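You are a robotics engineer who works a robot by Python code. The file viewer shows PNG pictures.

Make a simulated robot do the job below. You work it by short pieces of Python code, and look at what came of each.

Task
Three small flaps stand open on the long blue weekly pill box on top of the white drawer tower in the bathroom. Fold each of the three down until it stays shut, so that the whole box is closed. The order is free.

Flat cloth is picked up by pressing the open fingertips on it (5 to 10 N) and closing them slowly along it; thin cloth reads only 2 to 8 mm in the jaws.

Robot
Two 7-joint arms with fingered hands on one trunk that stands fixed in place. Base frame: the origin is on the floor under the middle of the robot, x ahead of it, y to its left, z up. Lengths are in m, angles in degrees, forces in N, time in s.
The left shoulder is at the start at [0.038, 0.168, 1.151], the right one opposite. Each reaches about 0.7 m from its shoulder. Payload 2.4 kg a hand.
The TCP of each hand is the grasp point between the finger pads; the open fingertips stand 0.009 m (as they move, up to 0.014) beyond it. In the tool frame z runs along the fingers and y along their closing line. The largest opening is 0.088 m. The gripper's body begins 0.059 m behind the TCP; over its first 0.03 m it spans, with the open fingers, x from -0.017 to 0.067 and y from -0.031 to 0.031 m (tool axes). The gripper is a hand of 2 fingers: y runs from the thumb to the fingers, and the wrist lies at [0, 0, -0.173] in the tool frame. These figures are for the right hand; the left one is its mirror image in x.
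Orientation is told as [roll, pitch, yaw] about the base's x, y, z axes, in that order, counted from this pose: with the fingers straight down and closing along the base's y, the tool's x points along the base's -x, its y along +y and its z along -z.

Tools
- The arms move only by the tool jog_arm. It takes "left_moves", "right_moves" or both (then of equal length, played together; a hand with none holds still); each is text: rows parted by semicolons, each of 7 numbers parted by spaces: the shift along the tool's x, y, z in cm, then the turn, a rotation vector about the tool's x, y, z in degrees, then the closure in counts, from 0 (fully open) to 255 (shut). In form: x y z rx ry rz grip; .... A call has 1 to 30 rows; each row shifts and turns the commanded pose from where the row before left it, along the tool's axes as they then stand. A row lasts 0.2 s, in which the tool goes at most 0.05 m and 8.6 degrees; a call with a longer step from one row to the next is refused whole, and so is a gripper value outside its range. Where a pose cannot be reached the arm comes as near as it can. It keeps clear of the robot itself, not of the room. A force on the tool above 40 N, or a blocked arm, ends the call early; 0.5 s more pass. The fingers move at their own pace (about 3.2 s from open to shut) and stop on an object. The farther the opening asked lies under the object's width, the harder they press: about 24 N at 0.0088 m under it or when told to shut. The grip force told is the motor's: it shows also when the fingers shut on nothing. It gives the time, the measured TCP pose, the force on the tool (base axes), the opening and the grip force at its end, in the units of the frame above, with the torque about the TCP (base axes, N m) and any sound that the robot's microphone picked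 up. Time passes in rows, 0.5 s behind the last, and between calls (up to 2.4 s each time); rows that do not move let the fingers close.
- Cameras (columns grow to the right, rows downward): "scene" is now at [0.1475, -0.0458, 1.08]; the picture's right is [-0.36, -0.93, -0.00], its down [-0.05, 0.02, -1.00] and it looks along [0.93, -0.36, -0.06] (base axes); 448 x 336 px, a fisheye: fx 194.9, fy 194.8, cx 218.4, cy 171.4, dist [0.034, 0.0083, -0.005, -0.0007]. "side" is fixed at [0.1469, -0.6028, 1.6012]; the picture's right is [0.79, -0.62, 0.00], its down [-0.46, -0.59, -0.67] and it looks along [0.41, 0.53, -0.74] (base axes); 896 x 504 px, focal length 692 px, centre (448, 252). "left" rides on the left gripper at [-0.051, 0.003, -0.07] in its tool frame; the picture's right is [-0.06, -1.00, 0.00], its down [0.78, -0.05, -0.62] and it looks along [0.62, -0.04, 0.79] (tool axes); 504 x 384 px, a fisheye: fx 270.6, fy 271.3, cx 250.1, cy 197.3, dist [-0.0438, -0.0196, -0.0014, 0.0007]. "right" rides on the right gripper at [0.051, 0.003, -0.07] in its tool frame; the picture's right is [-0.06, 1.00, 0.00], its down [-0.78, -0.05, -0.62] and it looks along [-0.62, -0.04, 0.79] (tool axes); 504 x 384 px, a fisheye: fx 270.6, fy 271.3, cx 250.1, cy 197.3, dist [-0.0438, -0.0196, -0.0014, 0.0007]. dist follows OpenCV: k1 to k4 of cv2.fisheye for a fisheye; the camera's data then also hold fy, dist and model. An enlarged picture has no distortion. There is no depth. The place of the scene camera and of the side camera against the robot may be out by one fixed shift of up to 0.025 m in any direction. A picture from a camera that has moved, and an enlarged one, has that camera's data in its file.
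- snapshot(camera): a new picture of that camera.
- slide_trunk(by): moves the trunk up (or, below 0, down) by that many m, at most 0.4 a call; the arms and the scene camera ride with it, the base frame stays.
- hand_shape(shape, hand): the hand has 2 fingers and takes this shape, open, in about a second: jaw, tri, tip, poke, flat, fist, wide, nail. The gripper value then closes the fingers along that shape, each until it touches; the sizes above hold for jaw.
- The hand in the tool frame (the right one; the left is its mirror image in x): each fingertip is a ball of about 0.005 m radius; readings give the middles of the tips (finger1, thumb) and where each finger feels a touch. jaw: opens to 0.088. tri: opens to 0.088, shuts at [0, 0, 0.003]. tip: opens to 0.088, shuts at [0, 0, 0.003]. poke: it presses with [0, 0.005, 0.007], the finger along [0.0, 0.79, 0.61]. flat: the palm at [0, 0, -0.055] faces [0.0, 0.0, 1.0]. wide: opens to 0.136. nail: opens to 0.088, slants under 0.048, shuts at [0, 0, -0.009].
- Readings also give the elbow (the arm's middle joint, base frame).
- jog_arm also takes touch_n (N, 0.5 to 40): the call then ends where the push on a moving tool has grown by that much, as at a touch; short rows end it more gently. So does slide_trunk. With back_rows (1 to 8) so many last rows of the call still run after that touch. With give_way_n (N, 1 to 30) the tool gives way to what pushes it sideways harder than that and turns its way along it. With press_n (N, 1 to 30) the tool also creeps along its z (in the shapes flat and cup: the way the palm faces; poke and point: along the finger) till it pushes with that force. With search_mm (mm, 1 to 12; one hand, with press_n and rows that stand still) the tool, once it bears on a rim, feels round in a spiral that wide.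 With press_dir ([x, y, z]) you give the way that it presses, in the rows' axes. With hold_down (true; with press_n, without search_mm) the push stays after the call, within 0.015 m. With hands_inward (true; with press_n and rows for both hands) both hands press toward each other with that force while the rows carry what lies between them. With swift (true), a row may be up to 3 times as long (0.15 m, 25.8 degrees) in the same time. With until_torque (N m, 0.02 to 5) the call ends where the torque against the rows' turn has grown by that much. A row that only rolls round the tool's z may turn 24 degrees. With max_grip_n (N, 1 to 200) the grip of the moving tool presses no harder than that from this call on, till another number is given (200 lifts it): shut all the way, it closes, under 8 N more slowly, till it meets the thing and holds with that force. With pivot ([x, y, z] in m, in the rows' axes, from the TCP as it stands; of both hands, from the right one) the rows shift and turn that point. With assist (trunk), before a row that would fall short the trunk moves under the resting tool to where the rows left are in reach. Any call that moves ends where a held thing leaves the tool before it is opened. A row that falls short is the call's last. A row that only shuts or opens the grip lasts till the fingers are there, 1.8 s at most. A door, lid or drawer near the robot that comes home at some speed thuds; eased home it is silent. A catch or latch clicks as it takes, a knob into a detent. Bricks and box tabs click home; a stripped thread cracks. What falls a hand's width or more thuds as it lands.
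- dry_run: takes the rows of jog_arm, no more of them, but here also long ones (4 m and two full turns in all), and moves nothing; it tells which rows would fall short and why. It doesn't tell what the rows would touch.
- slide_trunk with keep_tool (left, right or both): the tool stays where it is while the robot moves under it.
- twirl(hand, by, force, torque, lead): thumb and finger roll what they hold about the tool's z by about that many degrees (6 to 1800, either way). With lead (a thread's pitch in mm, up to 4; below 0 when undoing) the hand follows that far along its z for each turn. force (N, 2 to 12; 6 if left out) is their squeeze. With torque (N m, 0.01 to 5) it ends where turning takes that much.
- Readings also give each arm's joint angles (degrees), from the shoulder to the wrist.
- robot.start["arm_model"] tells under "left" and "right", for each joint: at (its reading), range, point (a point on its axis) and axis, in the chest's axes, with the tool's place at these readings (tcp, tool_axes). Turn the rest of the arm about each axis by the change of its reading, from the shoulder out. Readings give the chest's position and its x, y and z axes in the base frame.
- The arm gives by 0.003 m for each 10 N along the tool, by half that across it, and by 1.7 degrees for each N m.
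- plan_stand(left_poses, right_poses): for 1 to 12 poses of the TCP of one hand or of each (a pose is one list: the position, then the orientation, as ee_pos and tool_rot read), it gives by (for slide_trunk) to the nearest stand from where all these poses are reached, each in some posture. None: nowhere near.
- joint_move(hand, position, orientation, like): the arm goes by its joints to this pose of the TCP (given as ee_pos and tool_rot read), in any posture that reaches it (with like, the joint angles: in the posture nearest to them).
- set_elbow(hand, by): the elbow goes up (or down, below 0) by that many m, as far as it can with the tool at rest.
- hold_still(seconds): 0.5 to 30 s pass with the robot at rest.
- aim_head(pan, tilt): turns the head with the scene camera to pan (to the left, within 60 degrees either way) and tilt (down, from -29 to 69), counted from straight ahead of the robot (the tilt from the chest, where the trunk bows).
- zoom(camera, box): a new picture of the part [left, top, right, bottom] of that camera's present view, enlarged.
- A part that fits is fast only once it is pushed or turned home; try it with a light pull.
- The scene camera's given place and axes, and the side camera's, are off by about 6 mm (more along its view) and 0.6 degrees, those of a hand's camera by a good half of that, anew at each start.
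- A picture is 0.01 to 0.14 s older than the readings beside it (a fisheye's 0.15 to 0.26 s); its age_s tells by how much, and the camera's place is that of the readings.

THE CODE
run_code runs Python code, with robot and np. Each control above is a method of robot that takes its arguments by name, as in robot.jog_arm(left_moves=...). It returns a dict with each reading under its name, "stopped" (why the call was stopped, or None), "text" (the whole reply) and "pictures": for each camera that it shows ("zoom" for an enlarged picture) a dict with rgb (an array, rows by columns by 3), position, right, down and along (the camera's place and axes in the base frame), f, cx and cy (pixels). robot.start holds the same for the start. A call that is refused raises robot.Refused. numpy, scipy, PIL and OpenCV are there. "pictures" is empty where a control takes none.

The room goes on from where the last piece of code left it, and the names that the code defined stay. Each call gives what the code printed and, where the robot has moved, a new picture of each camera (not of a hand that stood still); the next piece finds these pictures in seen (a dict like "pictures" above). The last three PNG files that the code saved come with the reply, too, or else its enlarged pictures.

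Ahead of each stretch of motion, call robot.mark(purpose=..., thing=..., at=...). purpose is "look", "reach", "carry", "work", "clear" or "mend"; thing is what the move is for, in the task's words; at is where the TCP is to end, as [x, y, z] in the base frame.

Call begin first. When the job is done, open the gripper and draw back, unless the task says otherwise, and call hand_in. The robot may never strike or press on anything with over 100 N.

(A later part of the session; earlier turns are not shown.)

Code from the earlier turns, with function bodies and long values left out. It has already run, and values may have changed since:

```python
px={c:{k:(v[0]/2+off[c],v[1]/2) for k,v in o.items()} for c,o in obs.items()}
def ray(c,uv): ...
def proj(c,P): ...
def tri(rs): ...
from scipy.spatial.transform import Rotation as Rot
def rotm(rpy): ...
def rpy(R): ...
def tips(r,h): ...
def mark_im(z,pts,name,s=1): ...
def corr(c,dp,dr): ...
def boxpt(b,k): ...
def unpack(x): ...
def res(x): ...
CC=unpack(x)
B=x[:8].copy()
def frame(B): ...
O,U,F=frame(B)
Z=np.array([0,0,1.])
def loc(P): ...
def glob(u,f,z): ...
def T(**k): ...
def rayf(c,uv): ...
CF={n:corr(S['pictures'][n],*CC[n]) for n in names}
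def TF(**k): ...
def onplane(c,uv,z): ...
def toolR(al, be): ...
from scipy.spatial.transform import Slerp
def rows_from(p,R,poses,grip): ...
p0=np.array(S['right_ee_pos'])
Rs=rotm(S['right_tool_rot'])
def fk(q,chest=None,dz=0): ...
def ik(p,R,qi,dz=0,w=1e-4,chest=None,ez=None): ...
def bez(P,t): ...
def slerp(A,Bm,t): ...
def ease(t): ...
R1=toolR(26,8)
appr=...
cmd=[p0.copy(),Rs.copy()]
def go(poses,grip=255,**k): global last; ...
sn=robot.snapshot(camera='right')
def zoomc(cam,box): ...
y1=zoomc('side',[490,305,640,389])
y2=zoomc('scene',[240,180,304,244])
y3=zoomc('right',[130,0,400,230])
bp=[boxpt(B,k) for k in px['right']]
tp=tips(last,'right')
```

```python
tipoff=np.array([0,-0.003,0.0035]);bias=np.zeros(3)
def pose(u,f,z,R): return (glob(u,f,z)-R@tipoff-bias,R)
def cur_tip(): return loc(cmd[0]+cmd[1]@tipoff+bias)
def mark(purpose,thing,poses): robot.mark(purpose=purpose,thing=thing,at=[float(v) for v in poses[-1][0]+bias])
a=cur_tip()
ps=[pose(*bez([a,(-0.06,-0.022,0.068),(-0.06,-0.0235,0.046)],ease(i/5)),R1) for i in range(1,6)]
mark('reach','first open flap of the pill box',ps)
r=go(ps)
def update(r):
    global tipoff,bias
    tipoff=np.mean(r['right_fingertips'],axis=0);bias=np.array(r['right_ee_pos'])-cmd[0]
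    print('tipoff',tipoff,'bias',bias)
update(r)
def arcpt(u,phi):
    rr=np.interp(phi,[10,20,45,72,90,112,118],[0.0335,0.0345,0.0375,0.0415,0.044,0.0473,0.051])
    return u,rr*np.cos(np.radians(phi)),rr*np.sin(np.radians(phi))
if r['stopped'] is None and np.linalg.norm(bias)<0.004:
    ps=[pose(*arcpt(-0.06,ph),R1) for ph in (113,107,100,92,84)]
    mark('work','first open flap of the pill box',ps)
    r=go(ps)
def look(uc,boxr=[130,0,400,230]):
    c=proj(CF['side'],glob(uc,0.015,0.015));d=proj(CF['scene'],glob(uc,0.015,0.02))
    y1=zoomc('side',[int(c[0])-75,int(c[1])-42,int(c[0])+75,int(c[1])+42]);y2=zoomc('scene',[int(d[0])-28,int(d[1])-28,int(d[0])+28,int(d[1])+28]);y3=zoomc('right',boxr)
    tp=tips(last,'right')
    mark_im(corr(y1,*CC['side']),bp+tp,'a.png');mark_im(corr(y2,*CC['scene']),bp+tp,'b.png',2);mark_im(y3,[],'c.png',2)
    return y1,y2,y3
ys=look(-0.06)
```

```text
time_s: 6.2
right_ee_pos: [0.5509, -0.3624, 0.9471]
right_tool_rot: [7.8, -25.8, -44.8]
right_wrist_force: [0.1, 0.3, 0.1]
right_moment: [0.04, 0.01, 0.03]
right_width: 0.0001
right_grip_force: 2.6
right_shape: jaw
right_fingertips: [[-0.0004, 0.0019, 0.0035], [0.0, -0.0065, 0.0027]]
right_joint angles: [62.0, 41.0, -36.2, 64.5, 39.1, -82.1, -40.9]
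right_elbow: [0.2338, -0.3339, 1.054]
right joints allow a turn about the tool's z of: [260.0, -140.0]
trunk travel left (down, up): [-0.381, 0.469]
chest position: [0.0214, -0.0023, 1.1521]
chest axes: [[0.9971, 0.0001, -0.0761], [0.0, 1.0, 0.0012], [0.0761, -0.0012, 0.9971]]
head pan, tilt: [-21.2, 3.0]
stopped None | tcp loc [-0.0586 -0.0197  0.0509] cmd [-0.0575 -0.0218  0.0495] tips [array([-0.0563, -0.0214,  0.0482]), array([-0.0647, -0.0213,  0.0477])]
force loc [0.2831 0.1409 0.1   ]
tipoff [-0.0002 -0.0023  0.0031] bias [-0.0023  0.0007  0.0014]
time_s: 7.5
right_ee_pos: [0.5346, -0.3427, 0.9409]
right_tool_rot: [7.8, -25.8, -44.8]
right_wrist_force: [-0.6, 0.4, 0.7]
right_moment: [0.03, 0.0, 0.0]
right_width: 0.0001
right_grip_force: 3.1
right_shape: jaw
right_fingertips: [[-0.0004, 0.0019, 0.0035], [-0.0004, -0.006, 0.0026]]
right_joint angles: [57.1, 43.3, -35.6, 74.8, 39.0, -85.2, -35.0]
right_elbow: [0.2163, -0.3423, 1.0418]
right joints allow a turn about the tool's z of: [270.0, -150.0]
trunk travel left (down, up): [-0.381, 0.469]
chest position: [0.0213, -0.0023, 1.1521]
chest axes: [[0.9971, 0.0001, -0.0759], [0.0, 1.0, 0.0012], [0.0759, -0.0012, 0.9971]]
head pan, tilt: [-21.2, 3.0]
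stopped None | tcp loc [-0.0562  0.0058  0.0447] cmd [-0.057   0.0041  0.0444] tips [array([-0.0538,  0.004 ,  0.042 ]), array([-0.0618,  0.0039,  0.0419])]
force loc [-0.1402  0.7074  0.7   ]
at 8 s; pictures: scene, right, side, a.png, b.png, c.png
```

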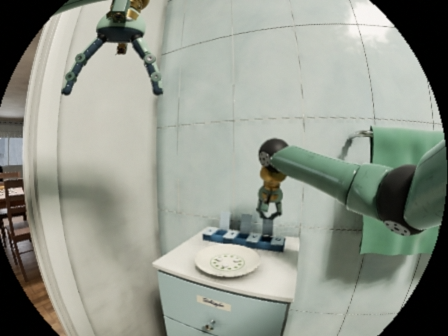

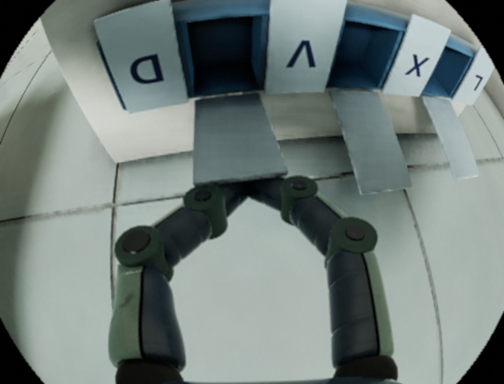

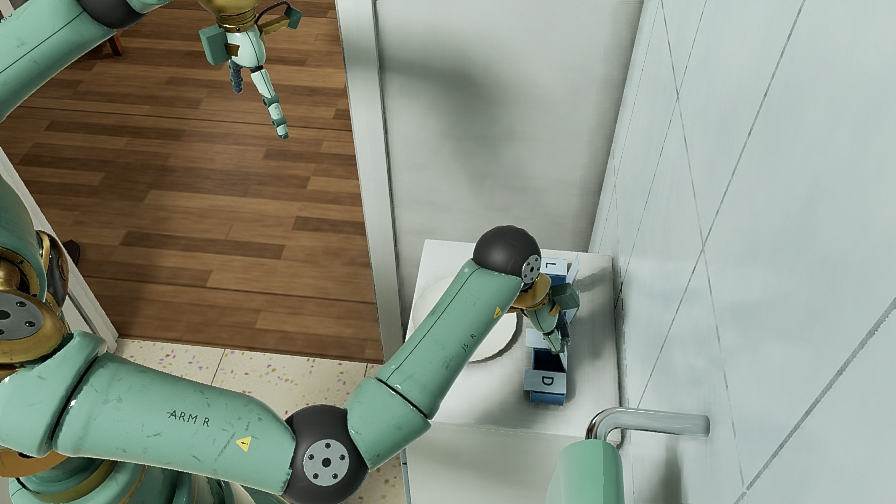

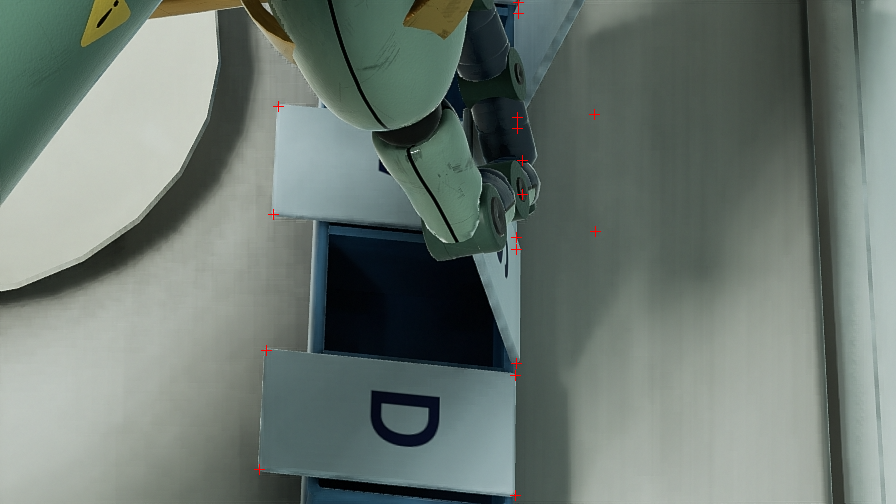

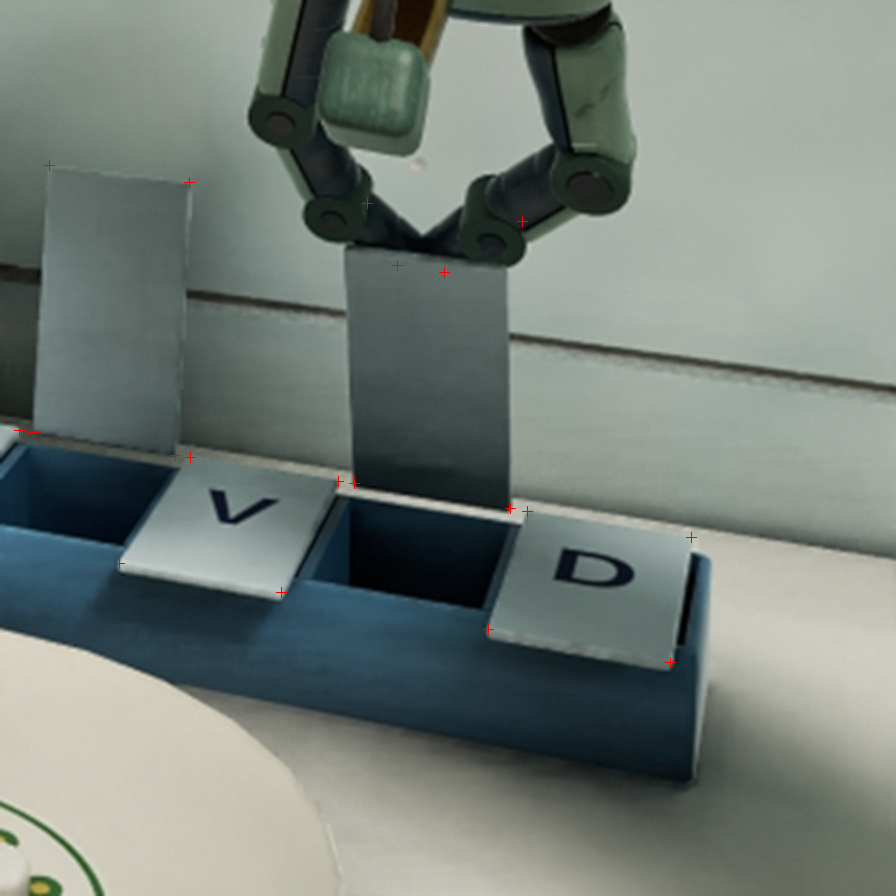

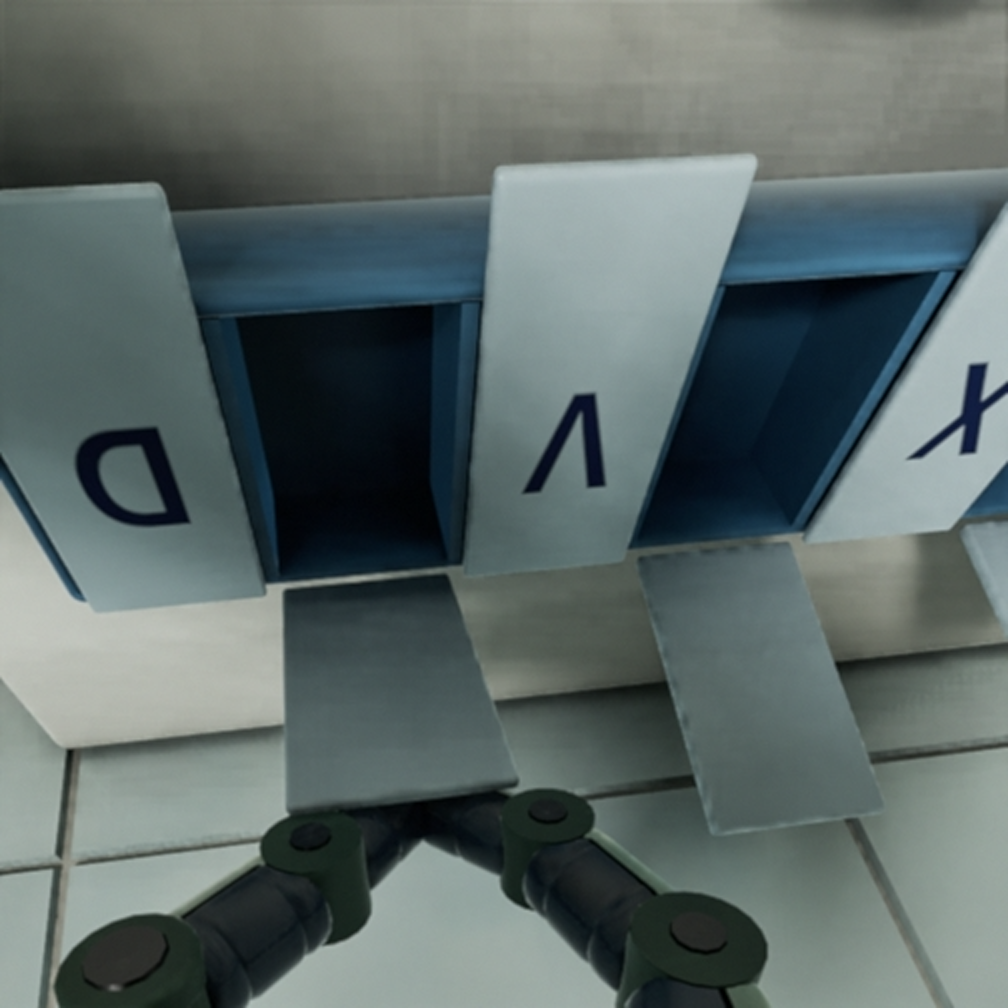

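```python
tipoff=np.mean(last['right_fingertips'],axis=0);bias=0.001*U+0.0018*F+0.0005*Z
R1b=toolR(22,4)
phs=(76,67,58,49,40,31,23,18)
ps=[pose(*arcpt(-0.06,ph),slerp(R1,R1b,(i+1)/len(phs))) for i,ph in enumerate(phs)]
ps+=[pose(-0.06,0.033,z,R1b) for z in (0.0085,0.007,0.006,0.005,0.004,0.003,0.002,0.001)]
mark('work','first open flap of the pill box',ps[:-3])
r=go(ps,touch_n=5)
ys=look(-0.06)
```

```text
time_s: 11.8
right_ee_pos: [0.5122, -0.326, 0.904]
right_tool_rot: [4.0, -22.1, -44.6]
right_wrist_force: [-0.5, -2.4, 4.6]
right_moment: [0.0, -0.01, 0.0]
right_width: 0.0001
right_grip_force: 24.2
right_shape: jaw
right_fingertips: [[-0.0001, 0.0032, 0.0034], [-0.0005, 0.0015, -0.0001]]
right_joint angles: [52.9, 42.3, -37.0, 77.1, 38.4, -87.8, -30.8]
right_elbow: [0.2111, -0.3379, 1.0261]
right joints allow a turn about the tool's z of: [270.0, -150.0]
trunk travel left (down, up): [-0.38, 0.47]
chest position: [0.0209, -0.0013, 1.1505]
chest axes: [[0.9972, 0.0, -0.0754], [0.0001, 1.0, 0.0011], [0.0754, -0.0011, 0.9972]]
head pan, tilt: [-21.2, 3.0]
heard: thud
stopped in row 16 (right hand): the force on the tool changed by as much as was asked; the commanded pose now lies on the row's line, as far along as the tool got
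stopped stopped in row 16 (right hand): the force on the tool changed by as much as was asked; the commanded pose now lies on the row's line, as far along as the tool got | tcp loc [-0.0602  0.0334  0.0078] cmd [-0.0592  0.0328  0.0033] tips [array([-0.0567,  0.0321,  0.0049]), array([-0.0587,  0.033 ,  0.0082])]
force loc [-2.053  -1.3399  4.6   ]
at 12 s; pictures: scene, right, side, a.png, b.png, c.png
```

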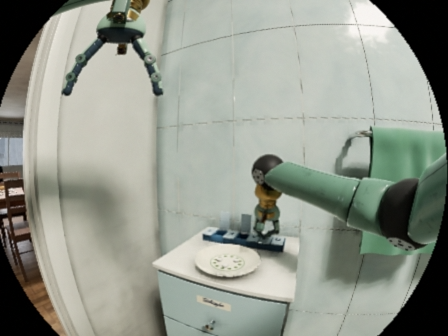

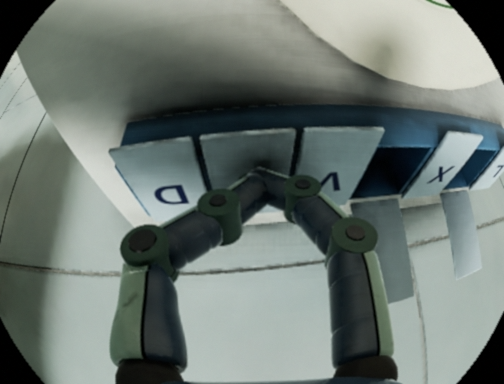

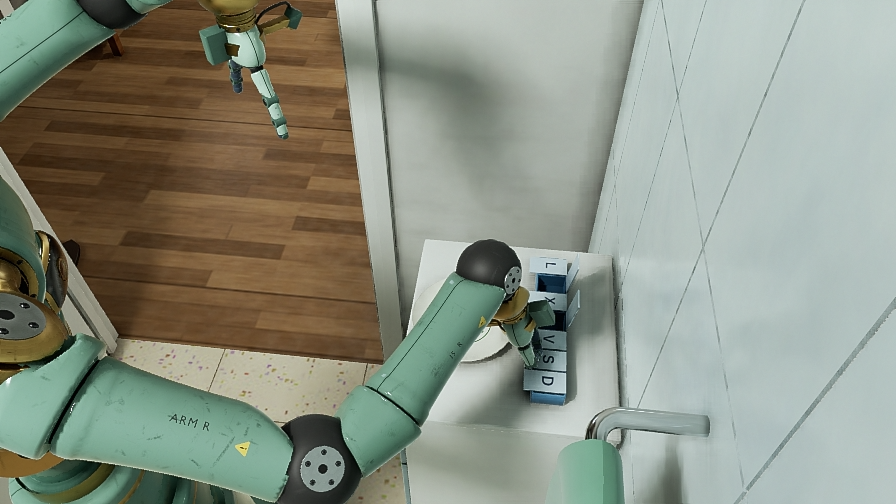

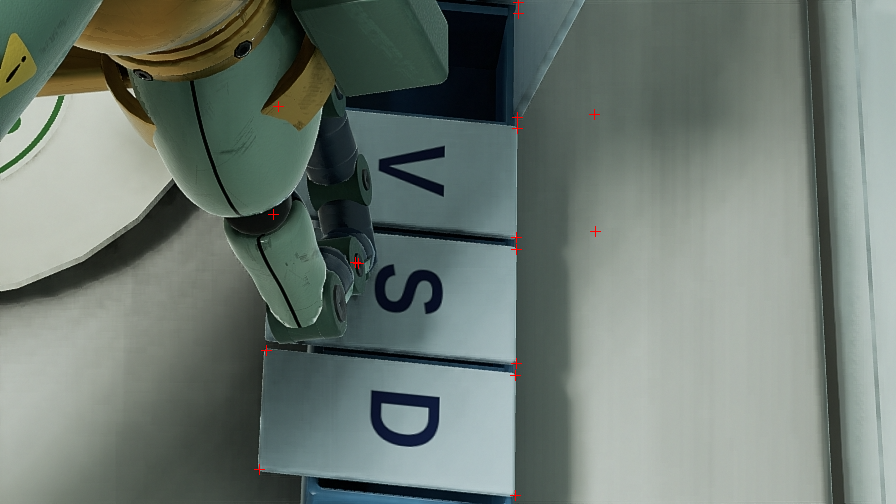

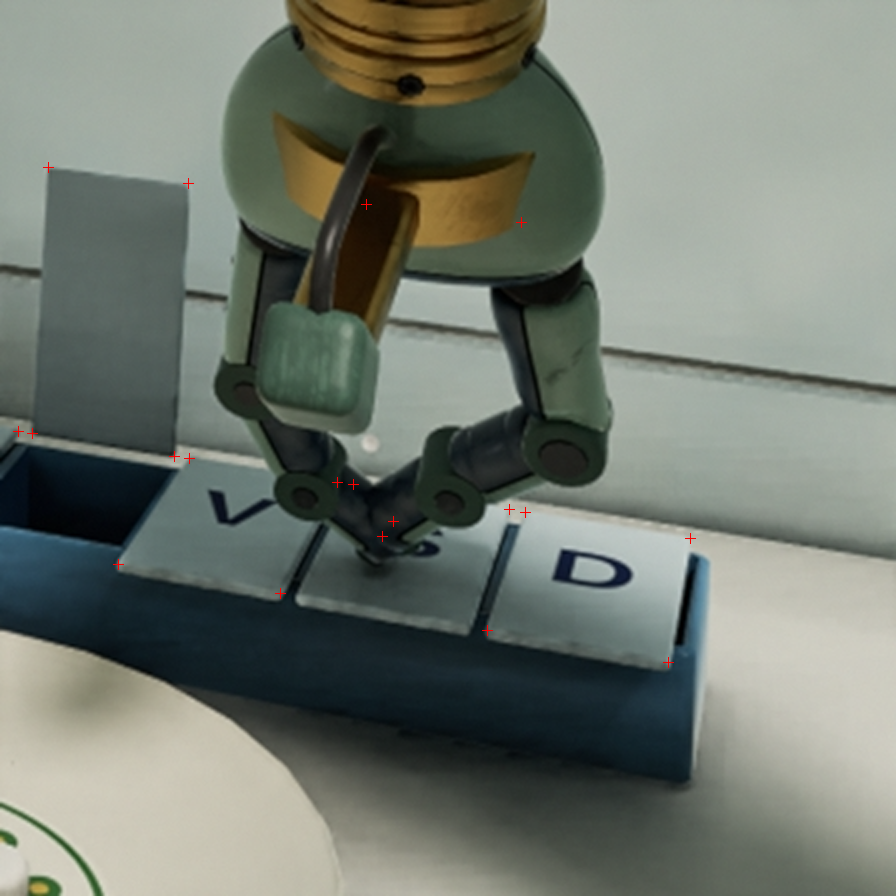

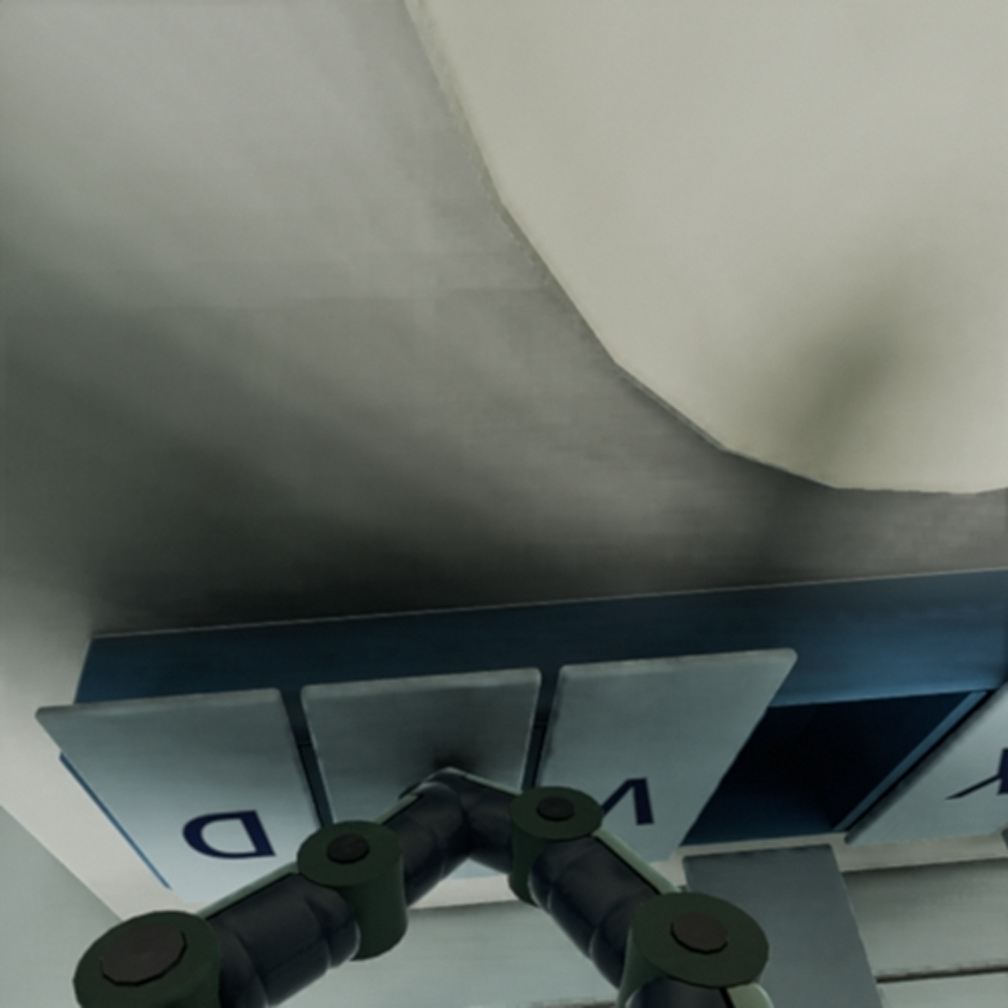

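```python
cmd[0],cmd[1]=ps[-2]
tipoff=np.array([0,-0.001,0.003])
def clear_of(poses,us):
    pts=[(0,0.003,0.0035),(0,-0.006,0.003),(0,-0.017,-0.006),(0,0.015,-0.005),(0,-0.032,-0.02),(0,0.025,-0.024),(0.06,0,-0.06)]
    best=9
    for p,R in poses:
        for t in pts:
            l=loc(p+bias+R@np.array(t))
            for u in us:
                dv=np.array([np.cos(B[7]),np.sin(B[7])]);s=np.clip(l[1:]@dv,0,B[6])
                best=min(best,np.linalg.norm(np.r_[max(abs(l[0]-u)-0.0135,0),l[1:]-s*dv]))
    return best
def hop(u,R,n=11):
    a=cur_tip();Ra=cmd[1]
    return [pose(*bez([a,(a[0]+0.002,0.036,0.062),(u,-0.017,0.095),(u,-0.024,0.0465)],ease(i/n)),slerp(Ra,R,ease(i/n))) for i in range(1,n+1)]
R2=toolR(29,10)
ps=hop(0,R2);print('clearance',clear_of(hop(0,R2,60),[0,0.06]))
d=robot.dry_run(right_moves=rows_from(cmd[0],cmd[1],ps,255));print(d['text'])
if 'every row' in d['text']:
    mark('reach','second open flap of the pill box',ps)
    r=go(ps);print('bias loc',np.c_[U,F,Z].T@(np.array(r['right_ee_pos'])-cmd[0]))
    ys=look(-0.02,[60,0,400,260])
```

```text
clearance 0.012174289895370827
every row is in reach
right fingertips at the last pose, as now bent (base frame): [[0.597, -0.323, 0.945], [0.594, -0.323, 0.949]]
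time_s: 14.5
right_ee_pos: [0.5941, -0.3245, 0.9466]
right_tool_rot: [9.6, -29.1, -45.0]
right_wrist_force: [-0.6, 0.4, 0.4]
right_moment: [-0.02, 0.01, 0.02]
right_width: 0.0092
right_grip_force: 23.1
right_shape: jaw
right_fingertips: [[0.0003, -0.0018, 0.0003], [-0.0002, -0.0125, -0.0004]]
right_joint angles: [67.9, 31.4, -39.1, 52.8, 33.3, -76.1, -40.7]
right_elbow: [0.2626, -0.2936, 1.0632]
right joints allow a turn about the tool's z of: [250.0, -140.0]
trunk travel left (down, up): [-0.38, 0.47]
chest position: [0.0224, -0.0016, 1.1511]
chest axes: [[0.9971, 0.0001, -0.0762], [0.0, 1.0, 0.001], [0.0762, -0.001, 0.9971]]
head pan, tilt: [-21.2, 3.0]
stopped None | tcp loc [-0.0013 -0.0235  0.0504] cmd [-0.0005 -0.0243  0.0487] tips [array([-0.003 , -0.0236,  0.0498]), array([-0.0137, -0.0245,  0.0491])]
force loc [-0.1402  0.7074  0.4   ]
bias loc [-0.0008  0.0007  0.0017]
at 15 s; pictures: scene, right, side, a.png, b.png, c.png
```

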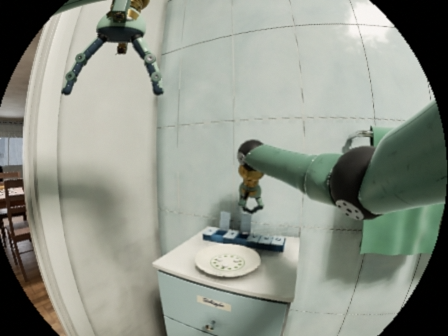

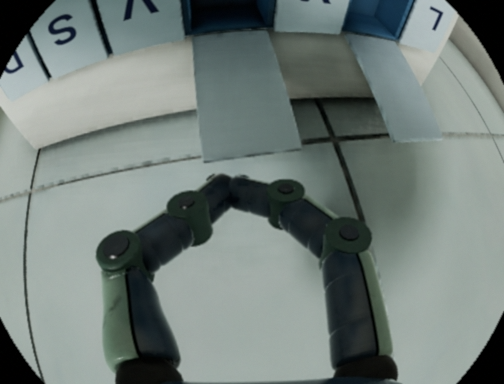

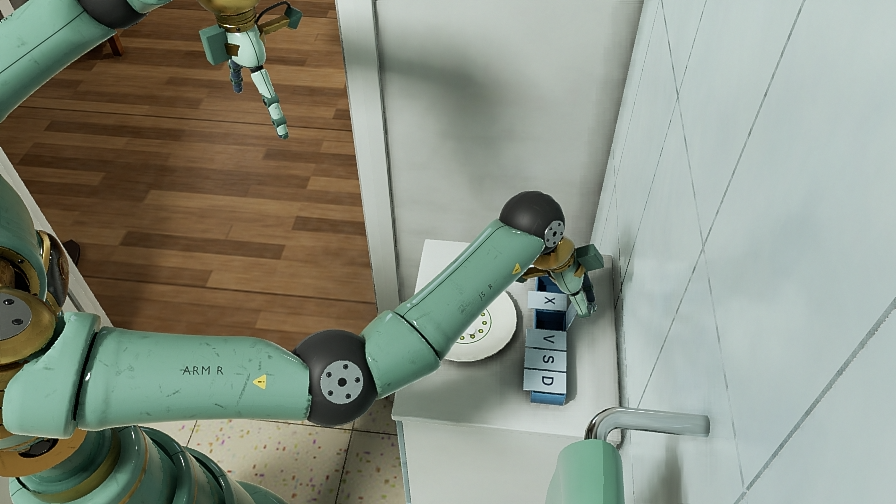

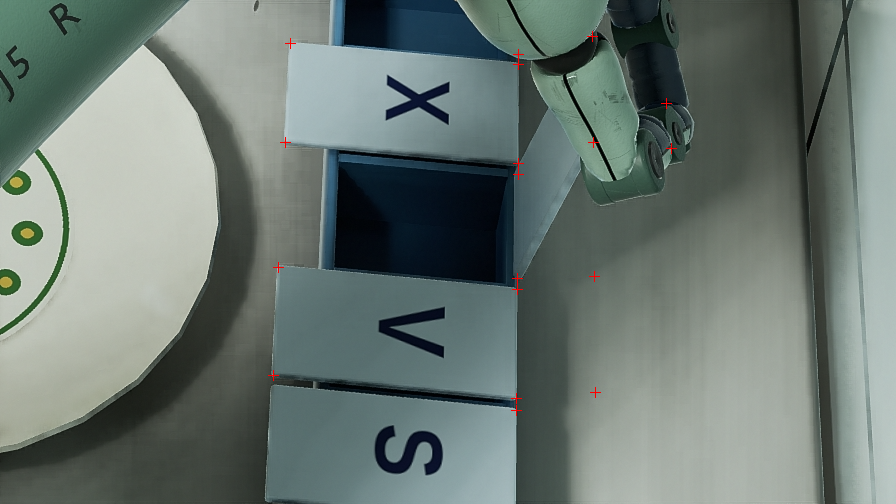

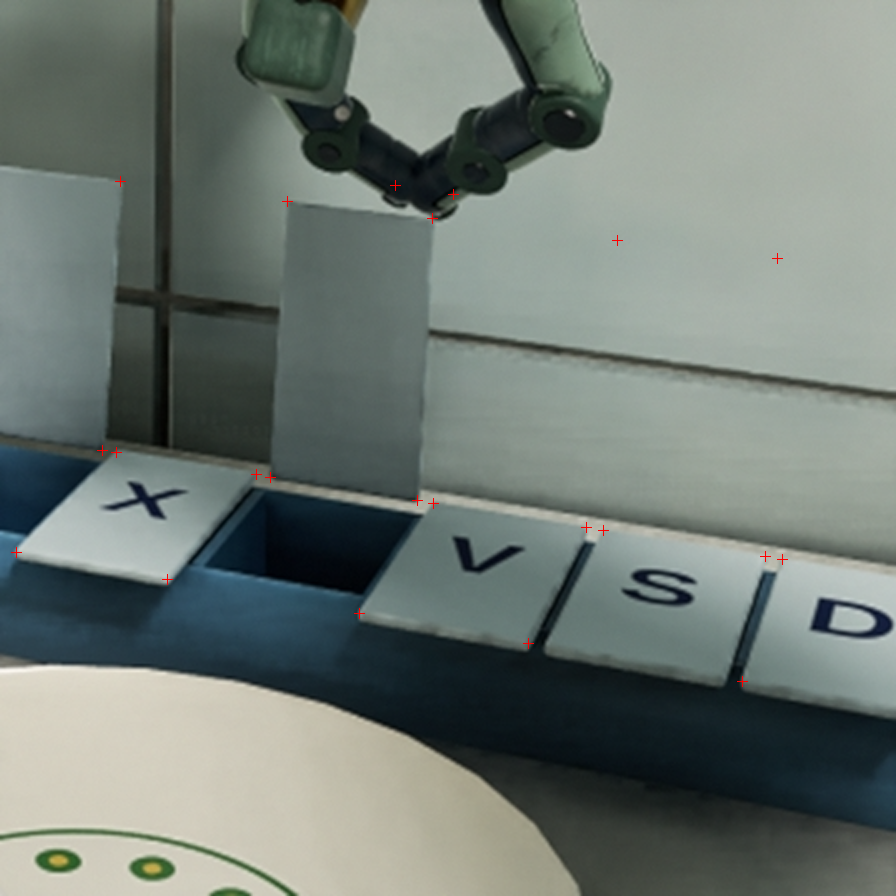

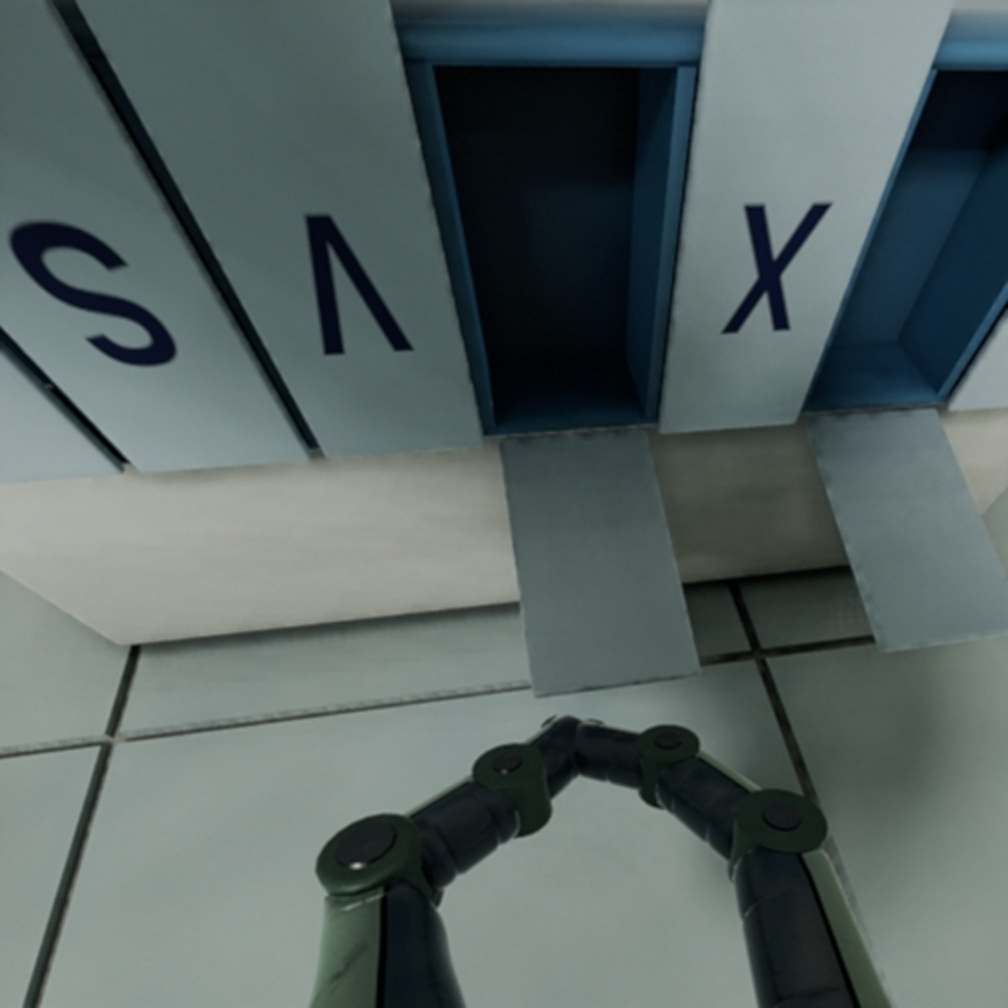

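```python
ys=look(-0.02,[60,0,400,260])
d=robot.dry_run(right_moves='0 0 0 0 0 0 255');print(d['text'])
print(tips(last,'right'))
```

```text
every row is in reach
right fingertips at the last pose, as now bent (base frame): [[0.591, -0.326, 0.948], [0.587, -0.333, 0.946]]
[array([ 0.5929, -0.3257,  0.9459]), array([ 0.586 , -0.334 ,  0.9452])]
at 19 s; pictures: scene, side, a.png, b.png, c.png
```

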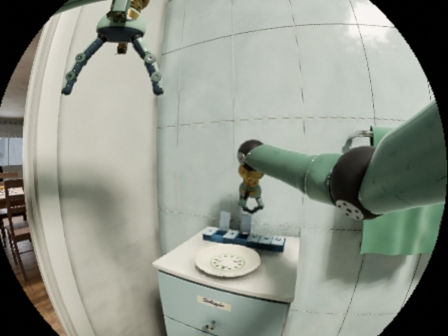

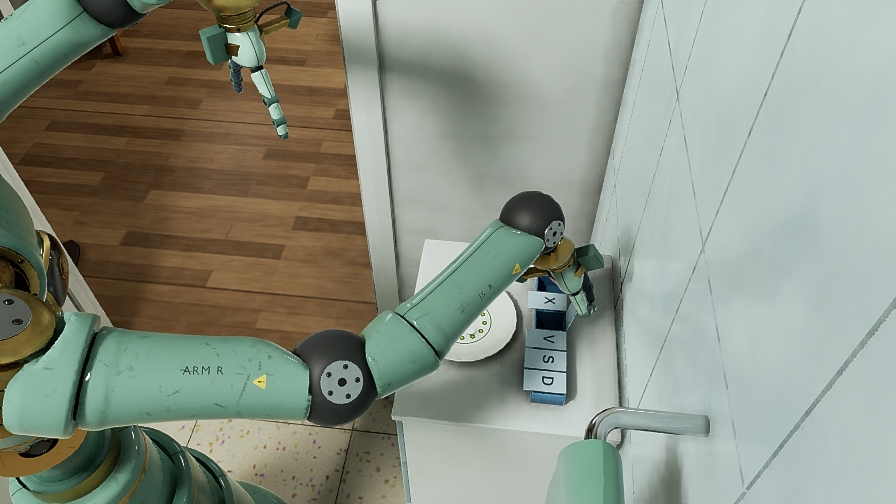

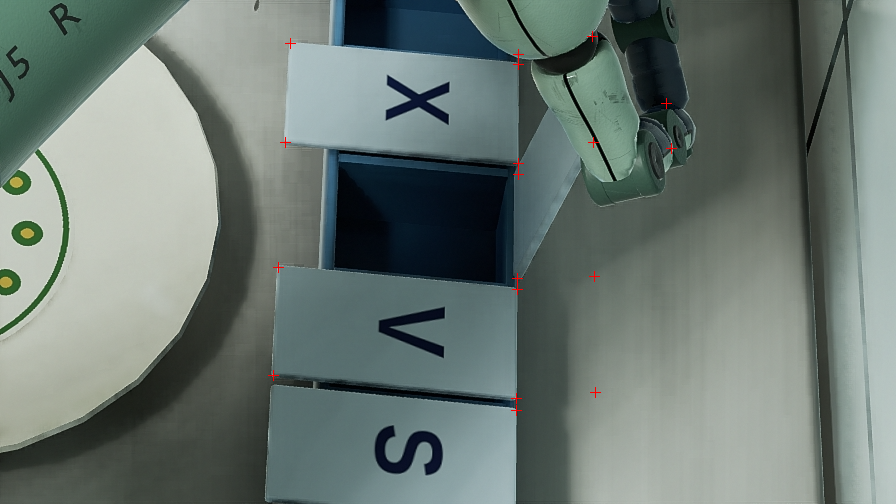

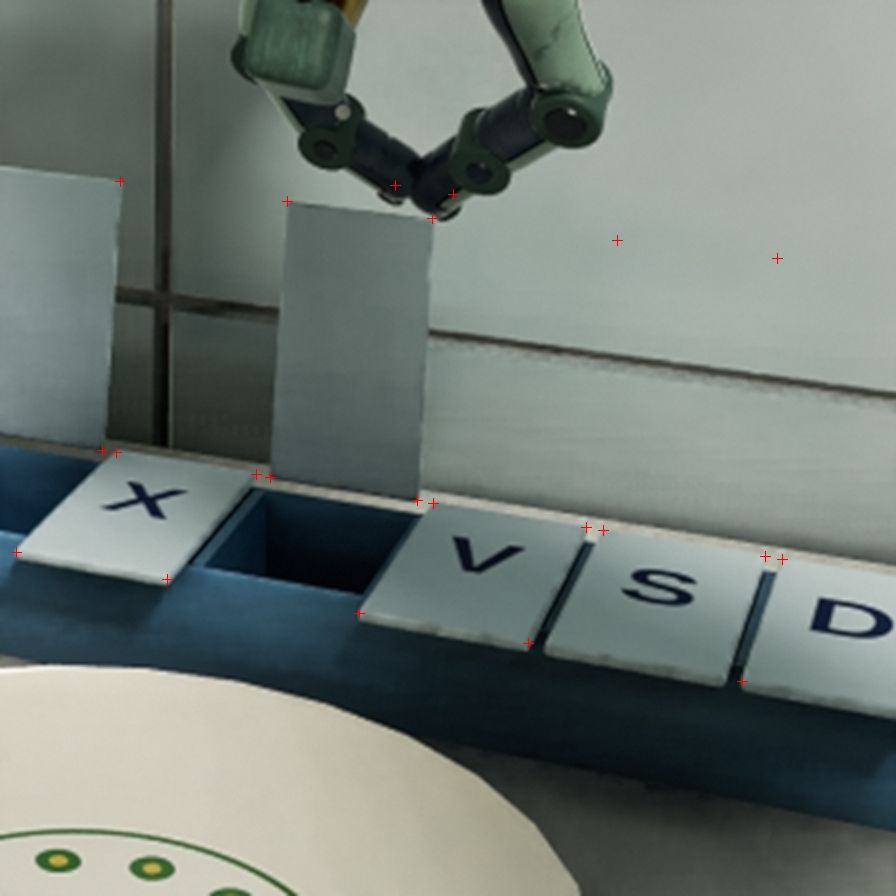

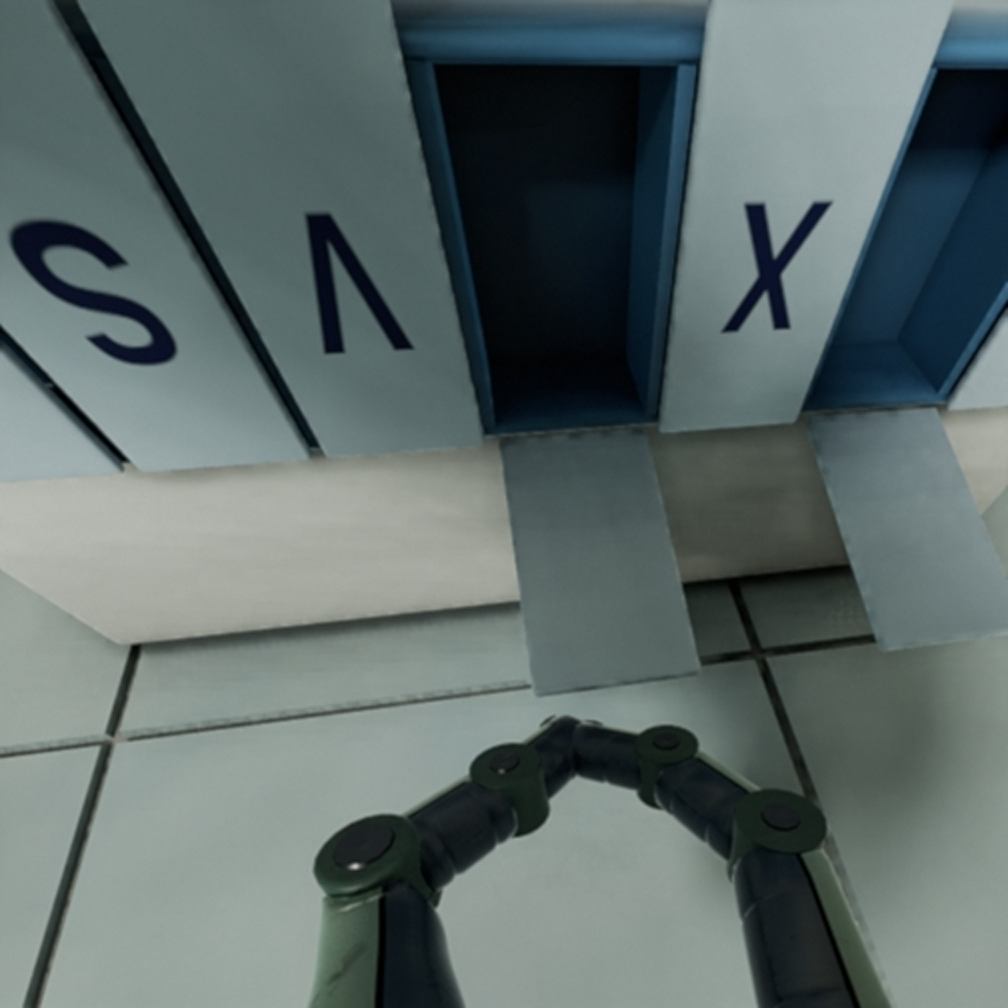

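```python
tipoff=np.array([0,-0.0055,0.0005]);bias=0.001*F+0.0015*Z
def fold(u,Ra,Rb):
    ps=[pose(u-0.003,-0.0235,0.0465,Ra)]
    phs=(114,107,100,92,84,76,67,58,49,40,31,23,18)
    ps+=[pose(*arcpt(u,ph),slerp(Ra,Rb,(107-ph)/(107-18))) for ph in phs]
    ps+=[pose(u,0.033,z,Rb) for z in (0.0085,0.007,0.006,0.005,0.004,0.003,0.002,0.001,0,-0.001)]
    return ps
R2b=toolR(23,4)
ps=fold(0,R2,R2b)
mark('work','second open flap of the pill box',ps[:-5])
r=go(ps,touch_n=5)
ys=look(0,[110,60,400,260])
```

```text
time_s: 25.0
right_ee_pos: [0.5576, -0.2796, 0.9019]
right_tool_rot: [4.0, -22.7, -44.7]
right_wrist_force: [0.2, -0.2, -0.4]
right_moment: [0.01, -0.02, -0.02]
right_width: 0.0127
right_grip_force: 23.7
right_shape: jaw
right_fingertips: [[-0.0006, -0.0042, -0.0032], [-0.0001, -0.0089, -0.0018]]
right_joint angles: [60.8, 30.2, -40.5, 62.7, 32.3, -85.6, -31.1]
right_elbow: [0.254, -0.289, 1.0339]
right joints allow a turn about the tool's z of: [250.0, -150.0]
trunk travel left (down, up): [-0.38, 0.47]
chest position: [0.0222, -0.0014, 1.1511]
chest axes: [[0.9971, 0.0, -0.0761], [0.0, 1.0, 0.0009], [0.0761, -0.0009, 0.9971]]
head pan, tilt: [-21.2, 3.0]
heard: thud
stopped in row 24 (right hand): the force on the tool changed by as much as was asked; the commanded pose now lies on the row's line, as far along as the tool got
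stopped stopped in row 24 (right hand): the force on the tool changed by as much as was asked; the commanded pose now lies on the row's line, as far along as the tool got | tcp loc [0.0048 0.034  0.0057] cmd [ 0.0055  0.0323 -0.0017] tips [array([0.0003, 0.0346, 0.0086]), array([-0.0043,  0.0343,  0.0069])]
force loc [-0.0005 -0.2828 -0.4   ]
at 26 s; pictures: scene, right, side, a.png, b.png, c.png
```

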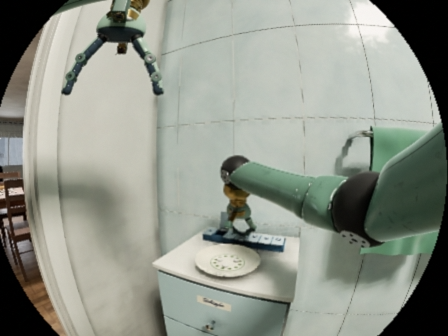

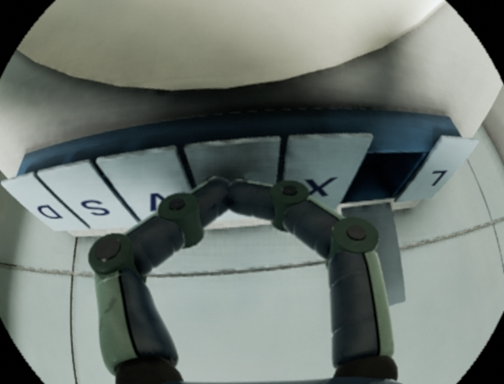

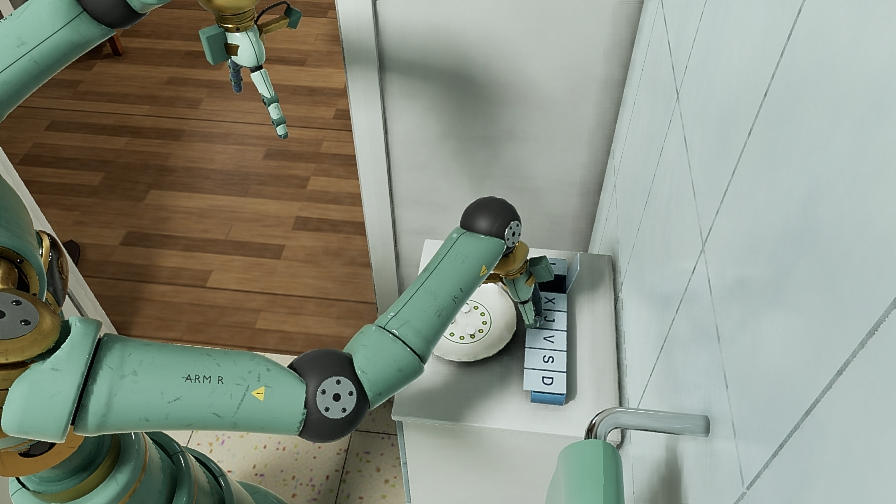

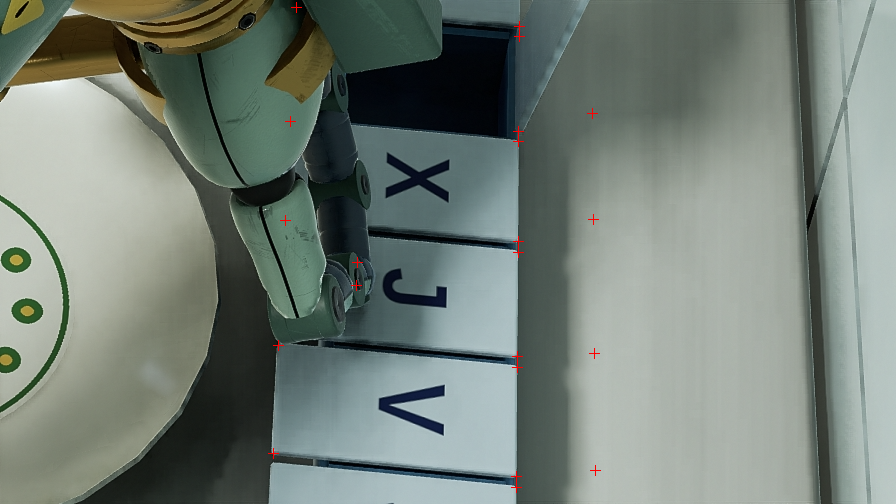

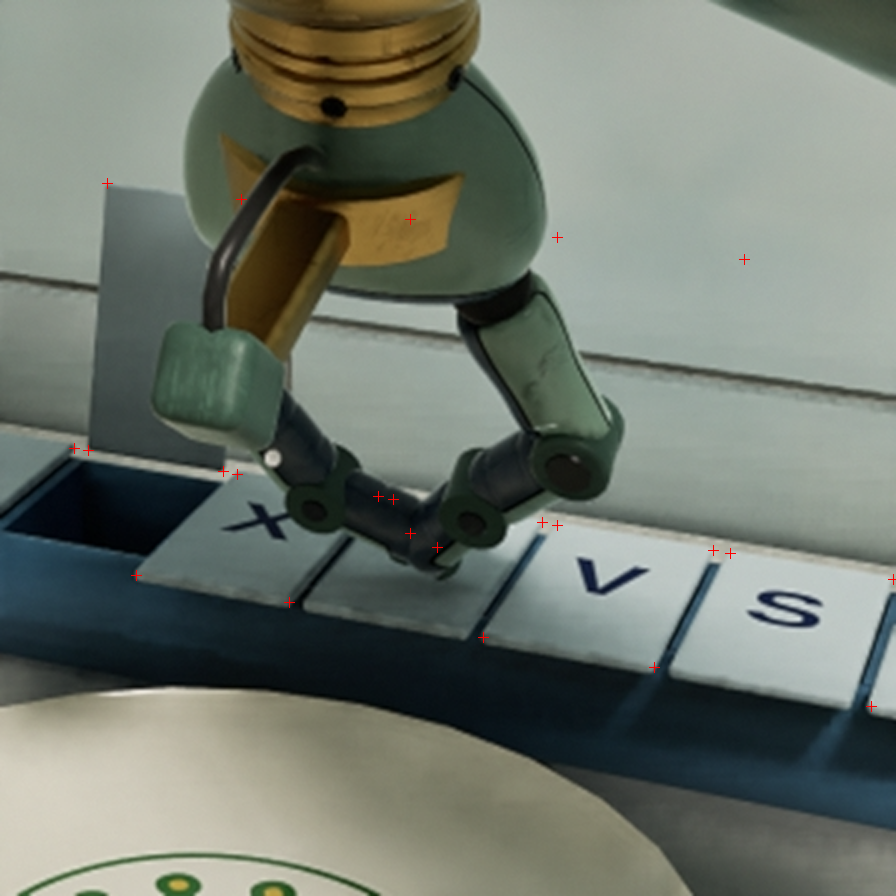

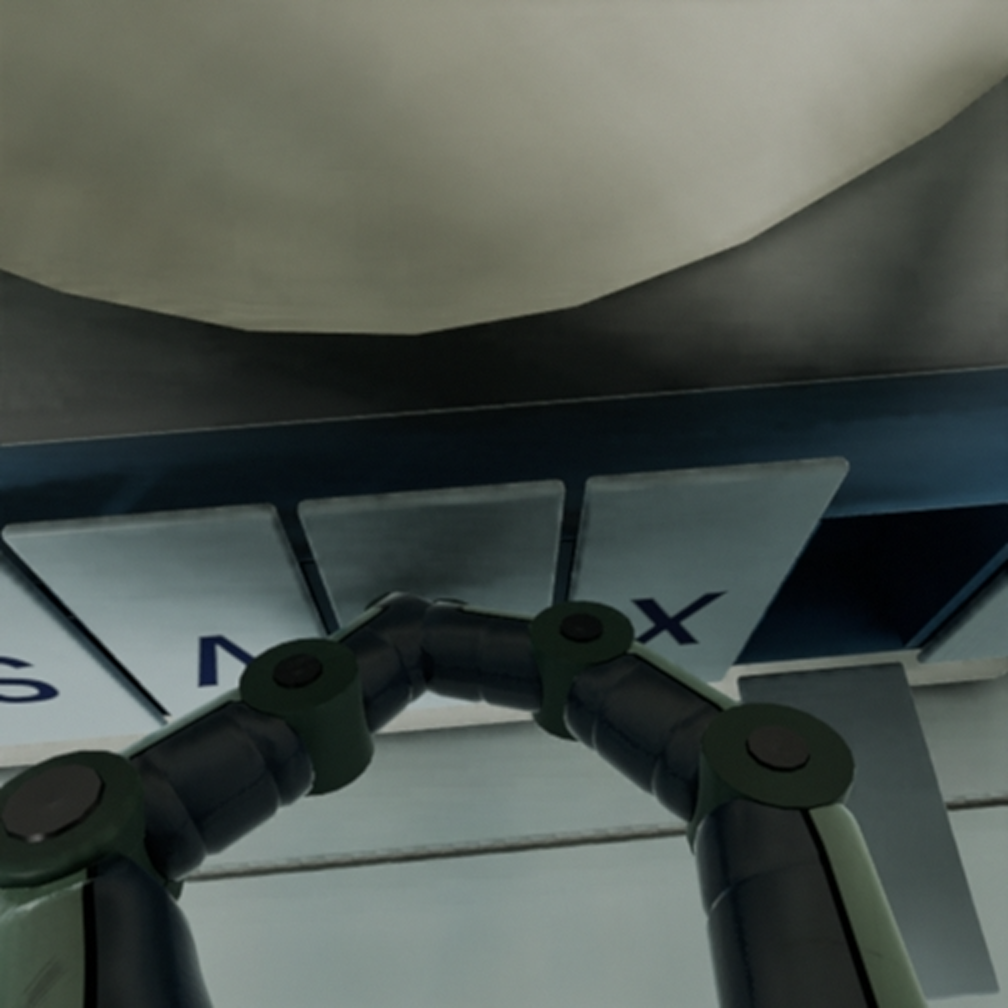

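```python
cmd[0]=np.array(last['right_ee_pos'])-bias;cmd[1]=R2b
tipoff=np.array([0,-0.0055,-0.001])
R3=toolR(37,19);R3b=toolR(27,9)
def hop(u,R,n=11):
    a=cur_tip();Ra=cmd[1]
    return [pose(*bez([a,(a[0]+0.002,0.036,0.062),(u,-0.017,0.097),(u,-0.024,0.047)],ease(i/n)),slerp(Ra,R,ease(i/n)*1.15)) for i in range(1,n+1)]
ps=hop(0.06,R3);print('clearance',clear_of(hop(0.06,R3,60),[0.06]))
q=np.array(last['right_joint angles'])
for p,R in ps:
    q,e=ik(p+bias,R,q,chest=last);print(q.round(0),round(e,4))
d=robot.dry_run(right_moves=rows_from(cmd[0],cmd[1],ps+fold(0.06,R3,R3b)[1:19],255));print(d['text'])
if 'every row' in d['text']:
    mark('reach','third open flap of the pill box',ps)
    r=go(ps);print('bias loc',np.c_[U,F,Z].T@(np.array(r['right_ee_pos'])-cmd[0]))
    ys=look(0.05,[60,0,400,260])
```

```text
clearance 0.011878319912719516
[ 61.  30. -40.  63.  32. -85. -31.] 0.0
[ 62.  31. -40.  65.  32. -85. -31.] 0.0
[ 63.  31. -40.  65.  32. -84. -32.] 0.0
[ 64.  30. -40.  64.  32. -83. -33.] 0.0
[ 66.  29. -40.  62.  31. -80. -34.] 0.0
[ 68.  28. -40.  58.  31. -76. -36.] 0.0
[ 69.  27. -40.  54.  30. -72. -38.] 0.0
[ 70.  26. -40.  50.  30. -67. -39.] 0.0
[ 69.  25. -40.  48.  29. -63. -40.] 0.0
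[ 70.  24. -40.  44.  29. -61. -41.] 0.0
[ 70.  23. -40.  42.  29. -59. -41.] 0.0
every row is in reach
right fingertips at the last pose, as now bent (base frame): [[0.598, -0.241, 0.901], [0.594, -0.245, 0.899]]
time_s: 31.3
right_ee_pos: [0.6415, -0.2773, 0.9448]
right_tool_rot: [18.9, -36.7, -44.8]
right_wrist_force: [0.2, 0.6, 0.1]
right_moment: [-0.03, -0.01, -0.01]
right_width: 0.0098
right_grip_force: 18.4
right_shape: jaw
right_fingertips: [[-0.0001, -0.0042, -0.0021], [0.0001, -0.0104, -0.0002]]
right_joint angles: [68.9, 23.8, -39.4, 45.3, 29.0, -60.6, -40.8]
right_elbow: [0.2771, -0.2618, 1.0646]
right joints allow a turn about the tool's z of: [240.0, -140.0]
trunk travel left (down, up): [-0.38, 0.47]
chest position: [0.0224, -0.0013, 1.1511]
chest axes: [[0.9971, 0.0001, -0.0763], [0.0, 1.0, 0.0008], [0.0763, -0.0008, 0.9971]]
head pan, tilt: [-21.2, 3.0]
stopped None | tcp loc [ 0.0656 -0.0238  0.0486] cmd [ 0.0655 -0.0245  0.0462] tips [array([ 0.061 , -0.0235,  0.0492]), array([ 0.0557, -0.0256,  0.046 ])]
force loc [0.5662 0.2818 0.1   ]
bias loc [0.0001 0.0007 0.0025]
at 32 s; pictures: scene, right, side, a.png, b.png, c.png
```

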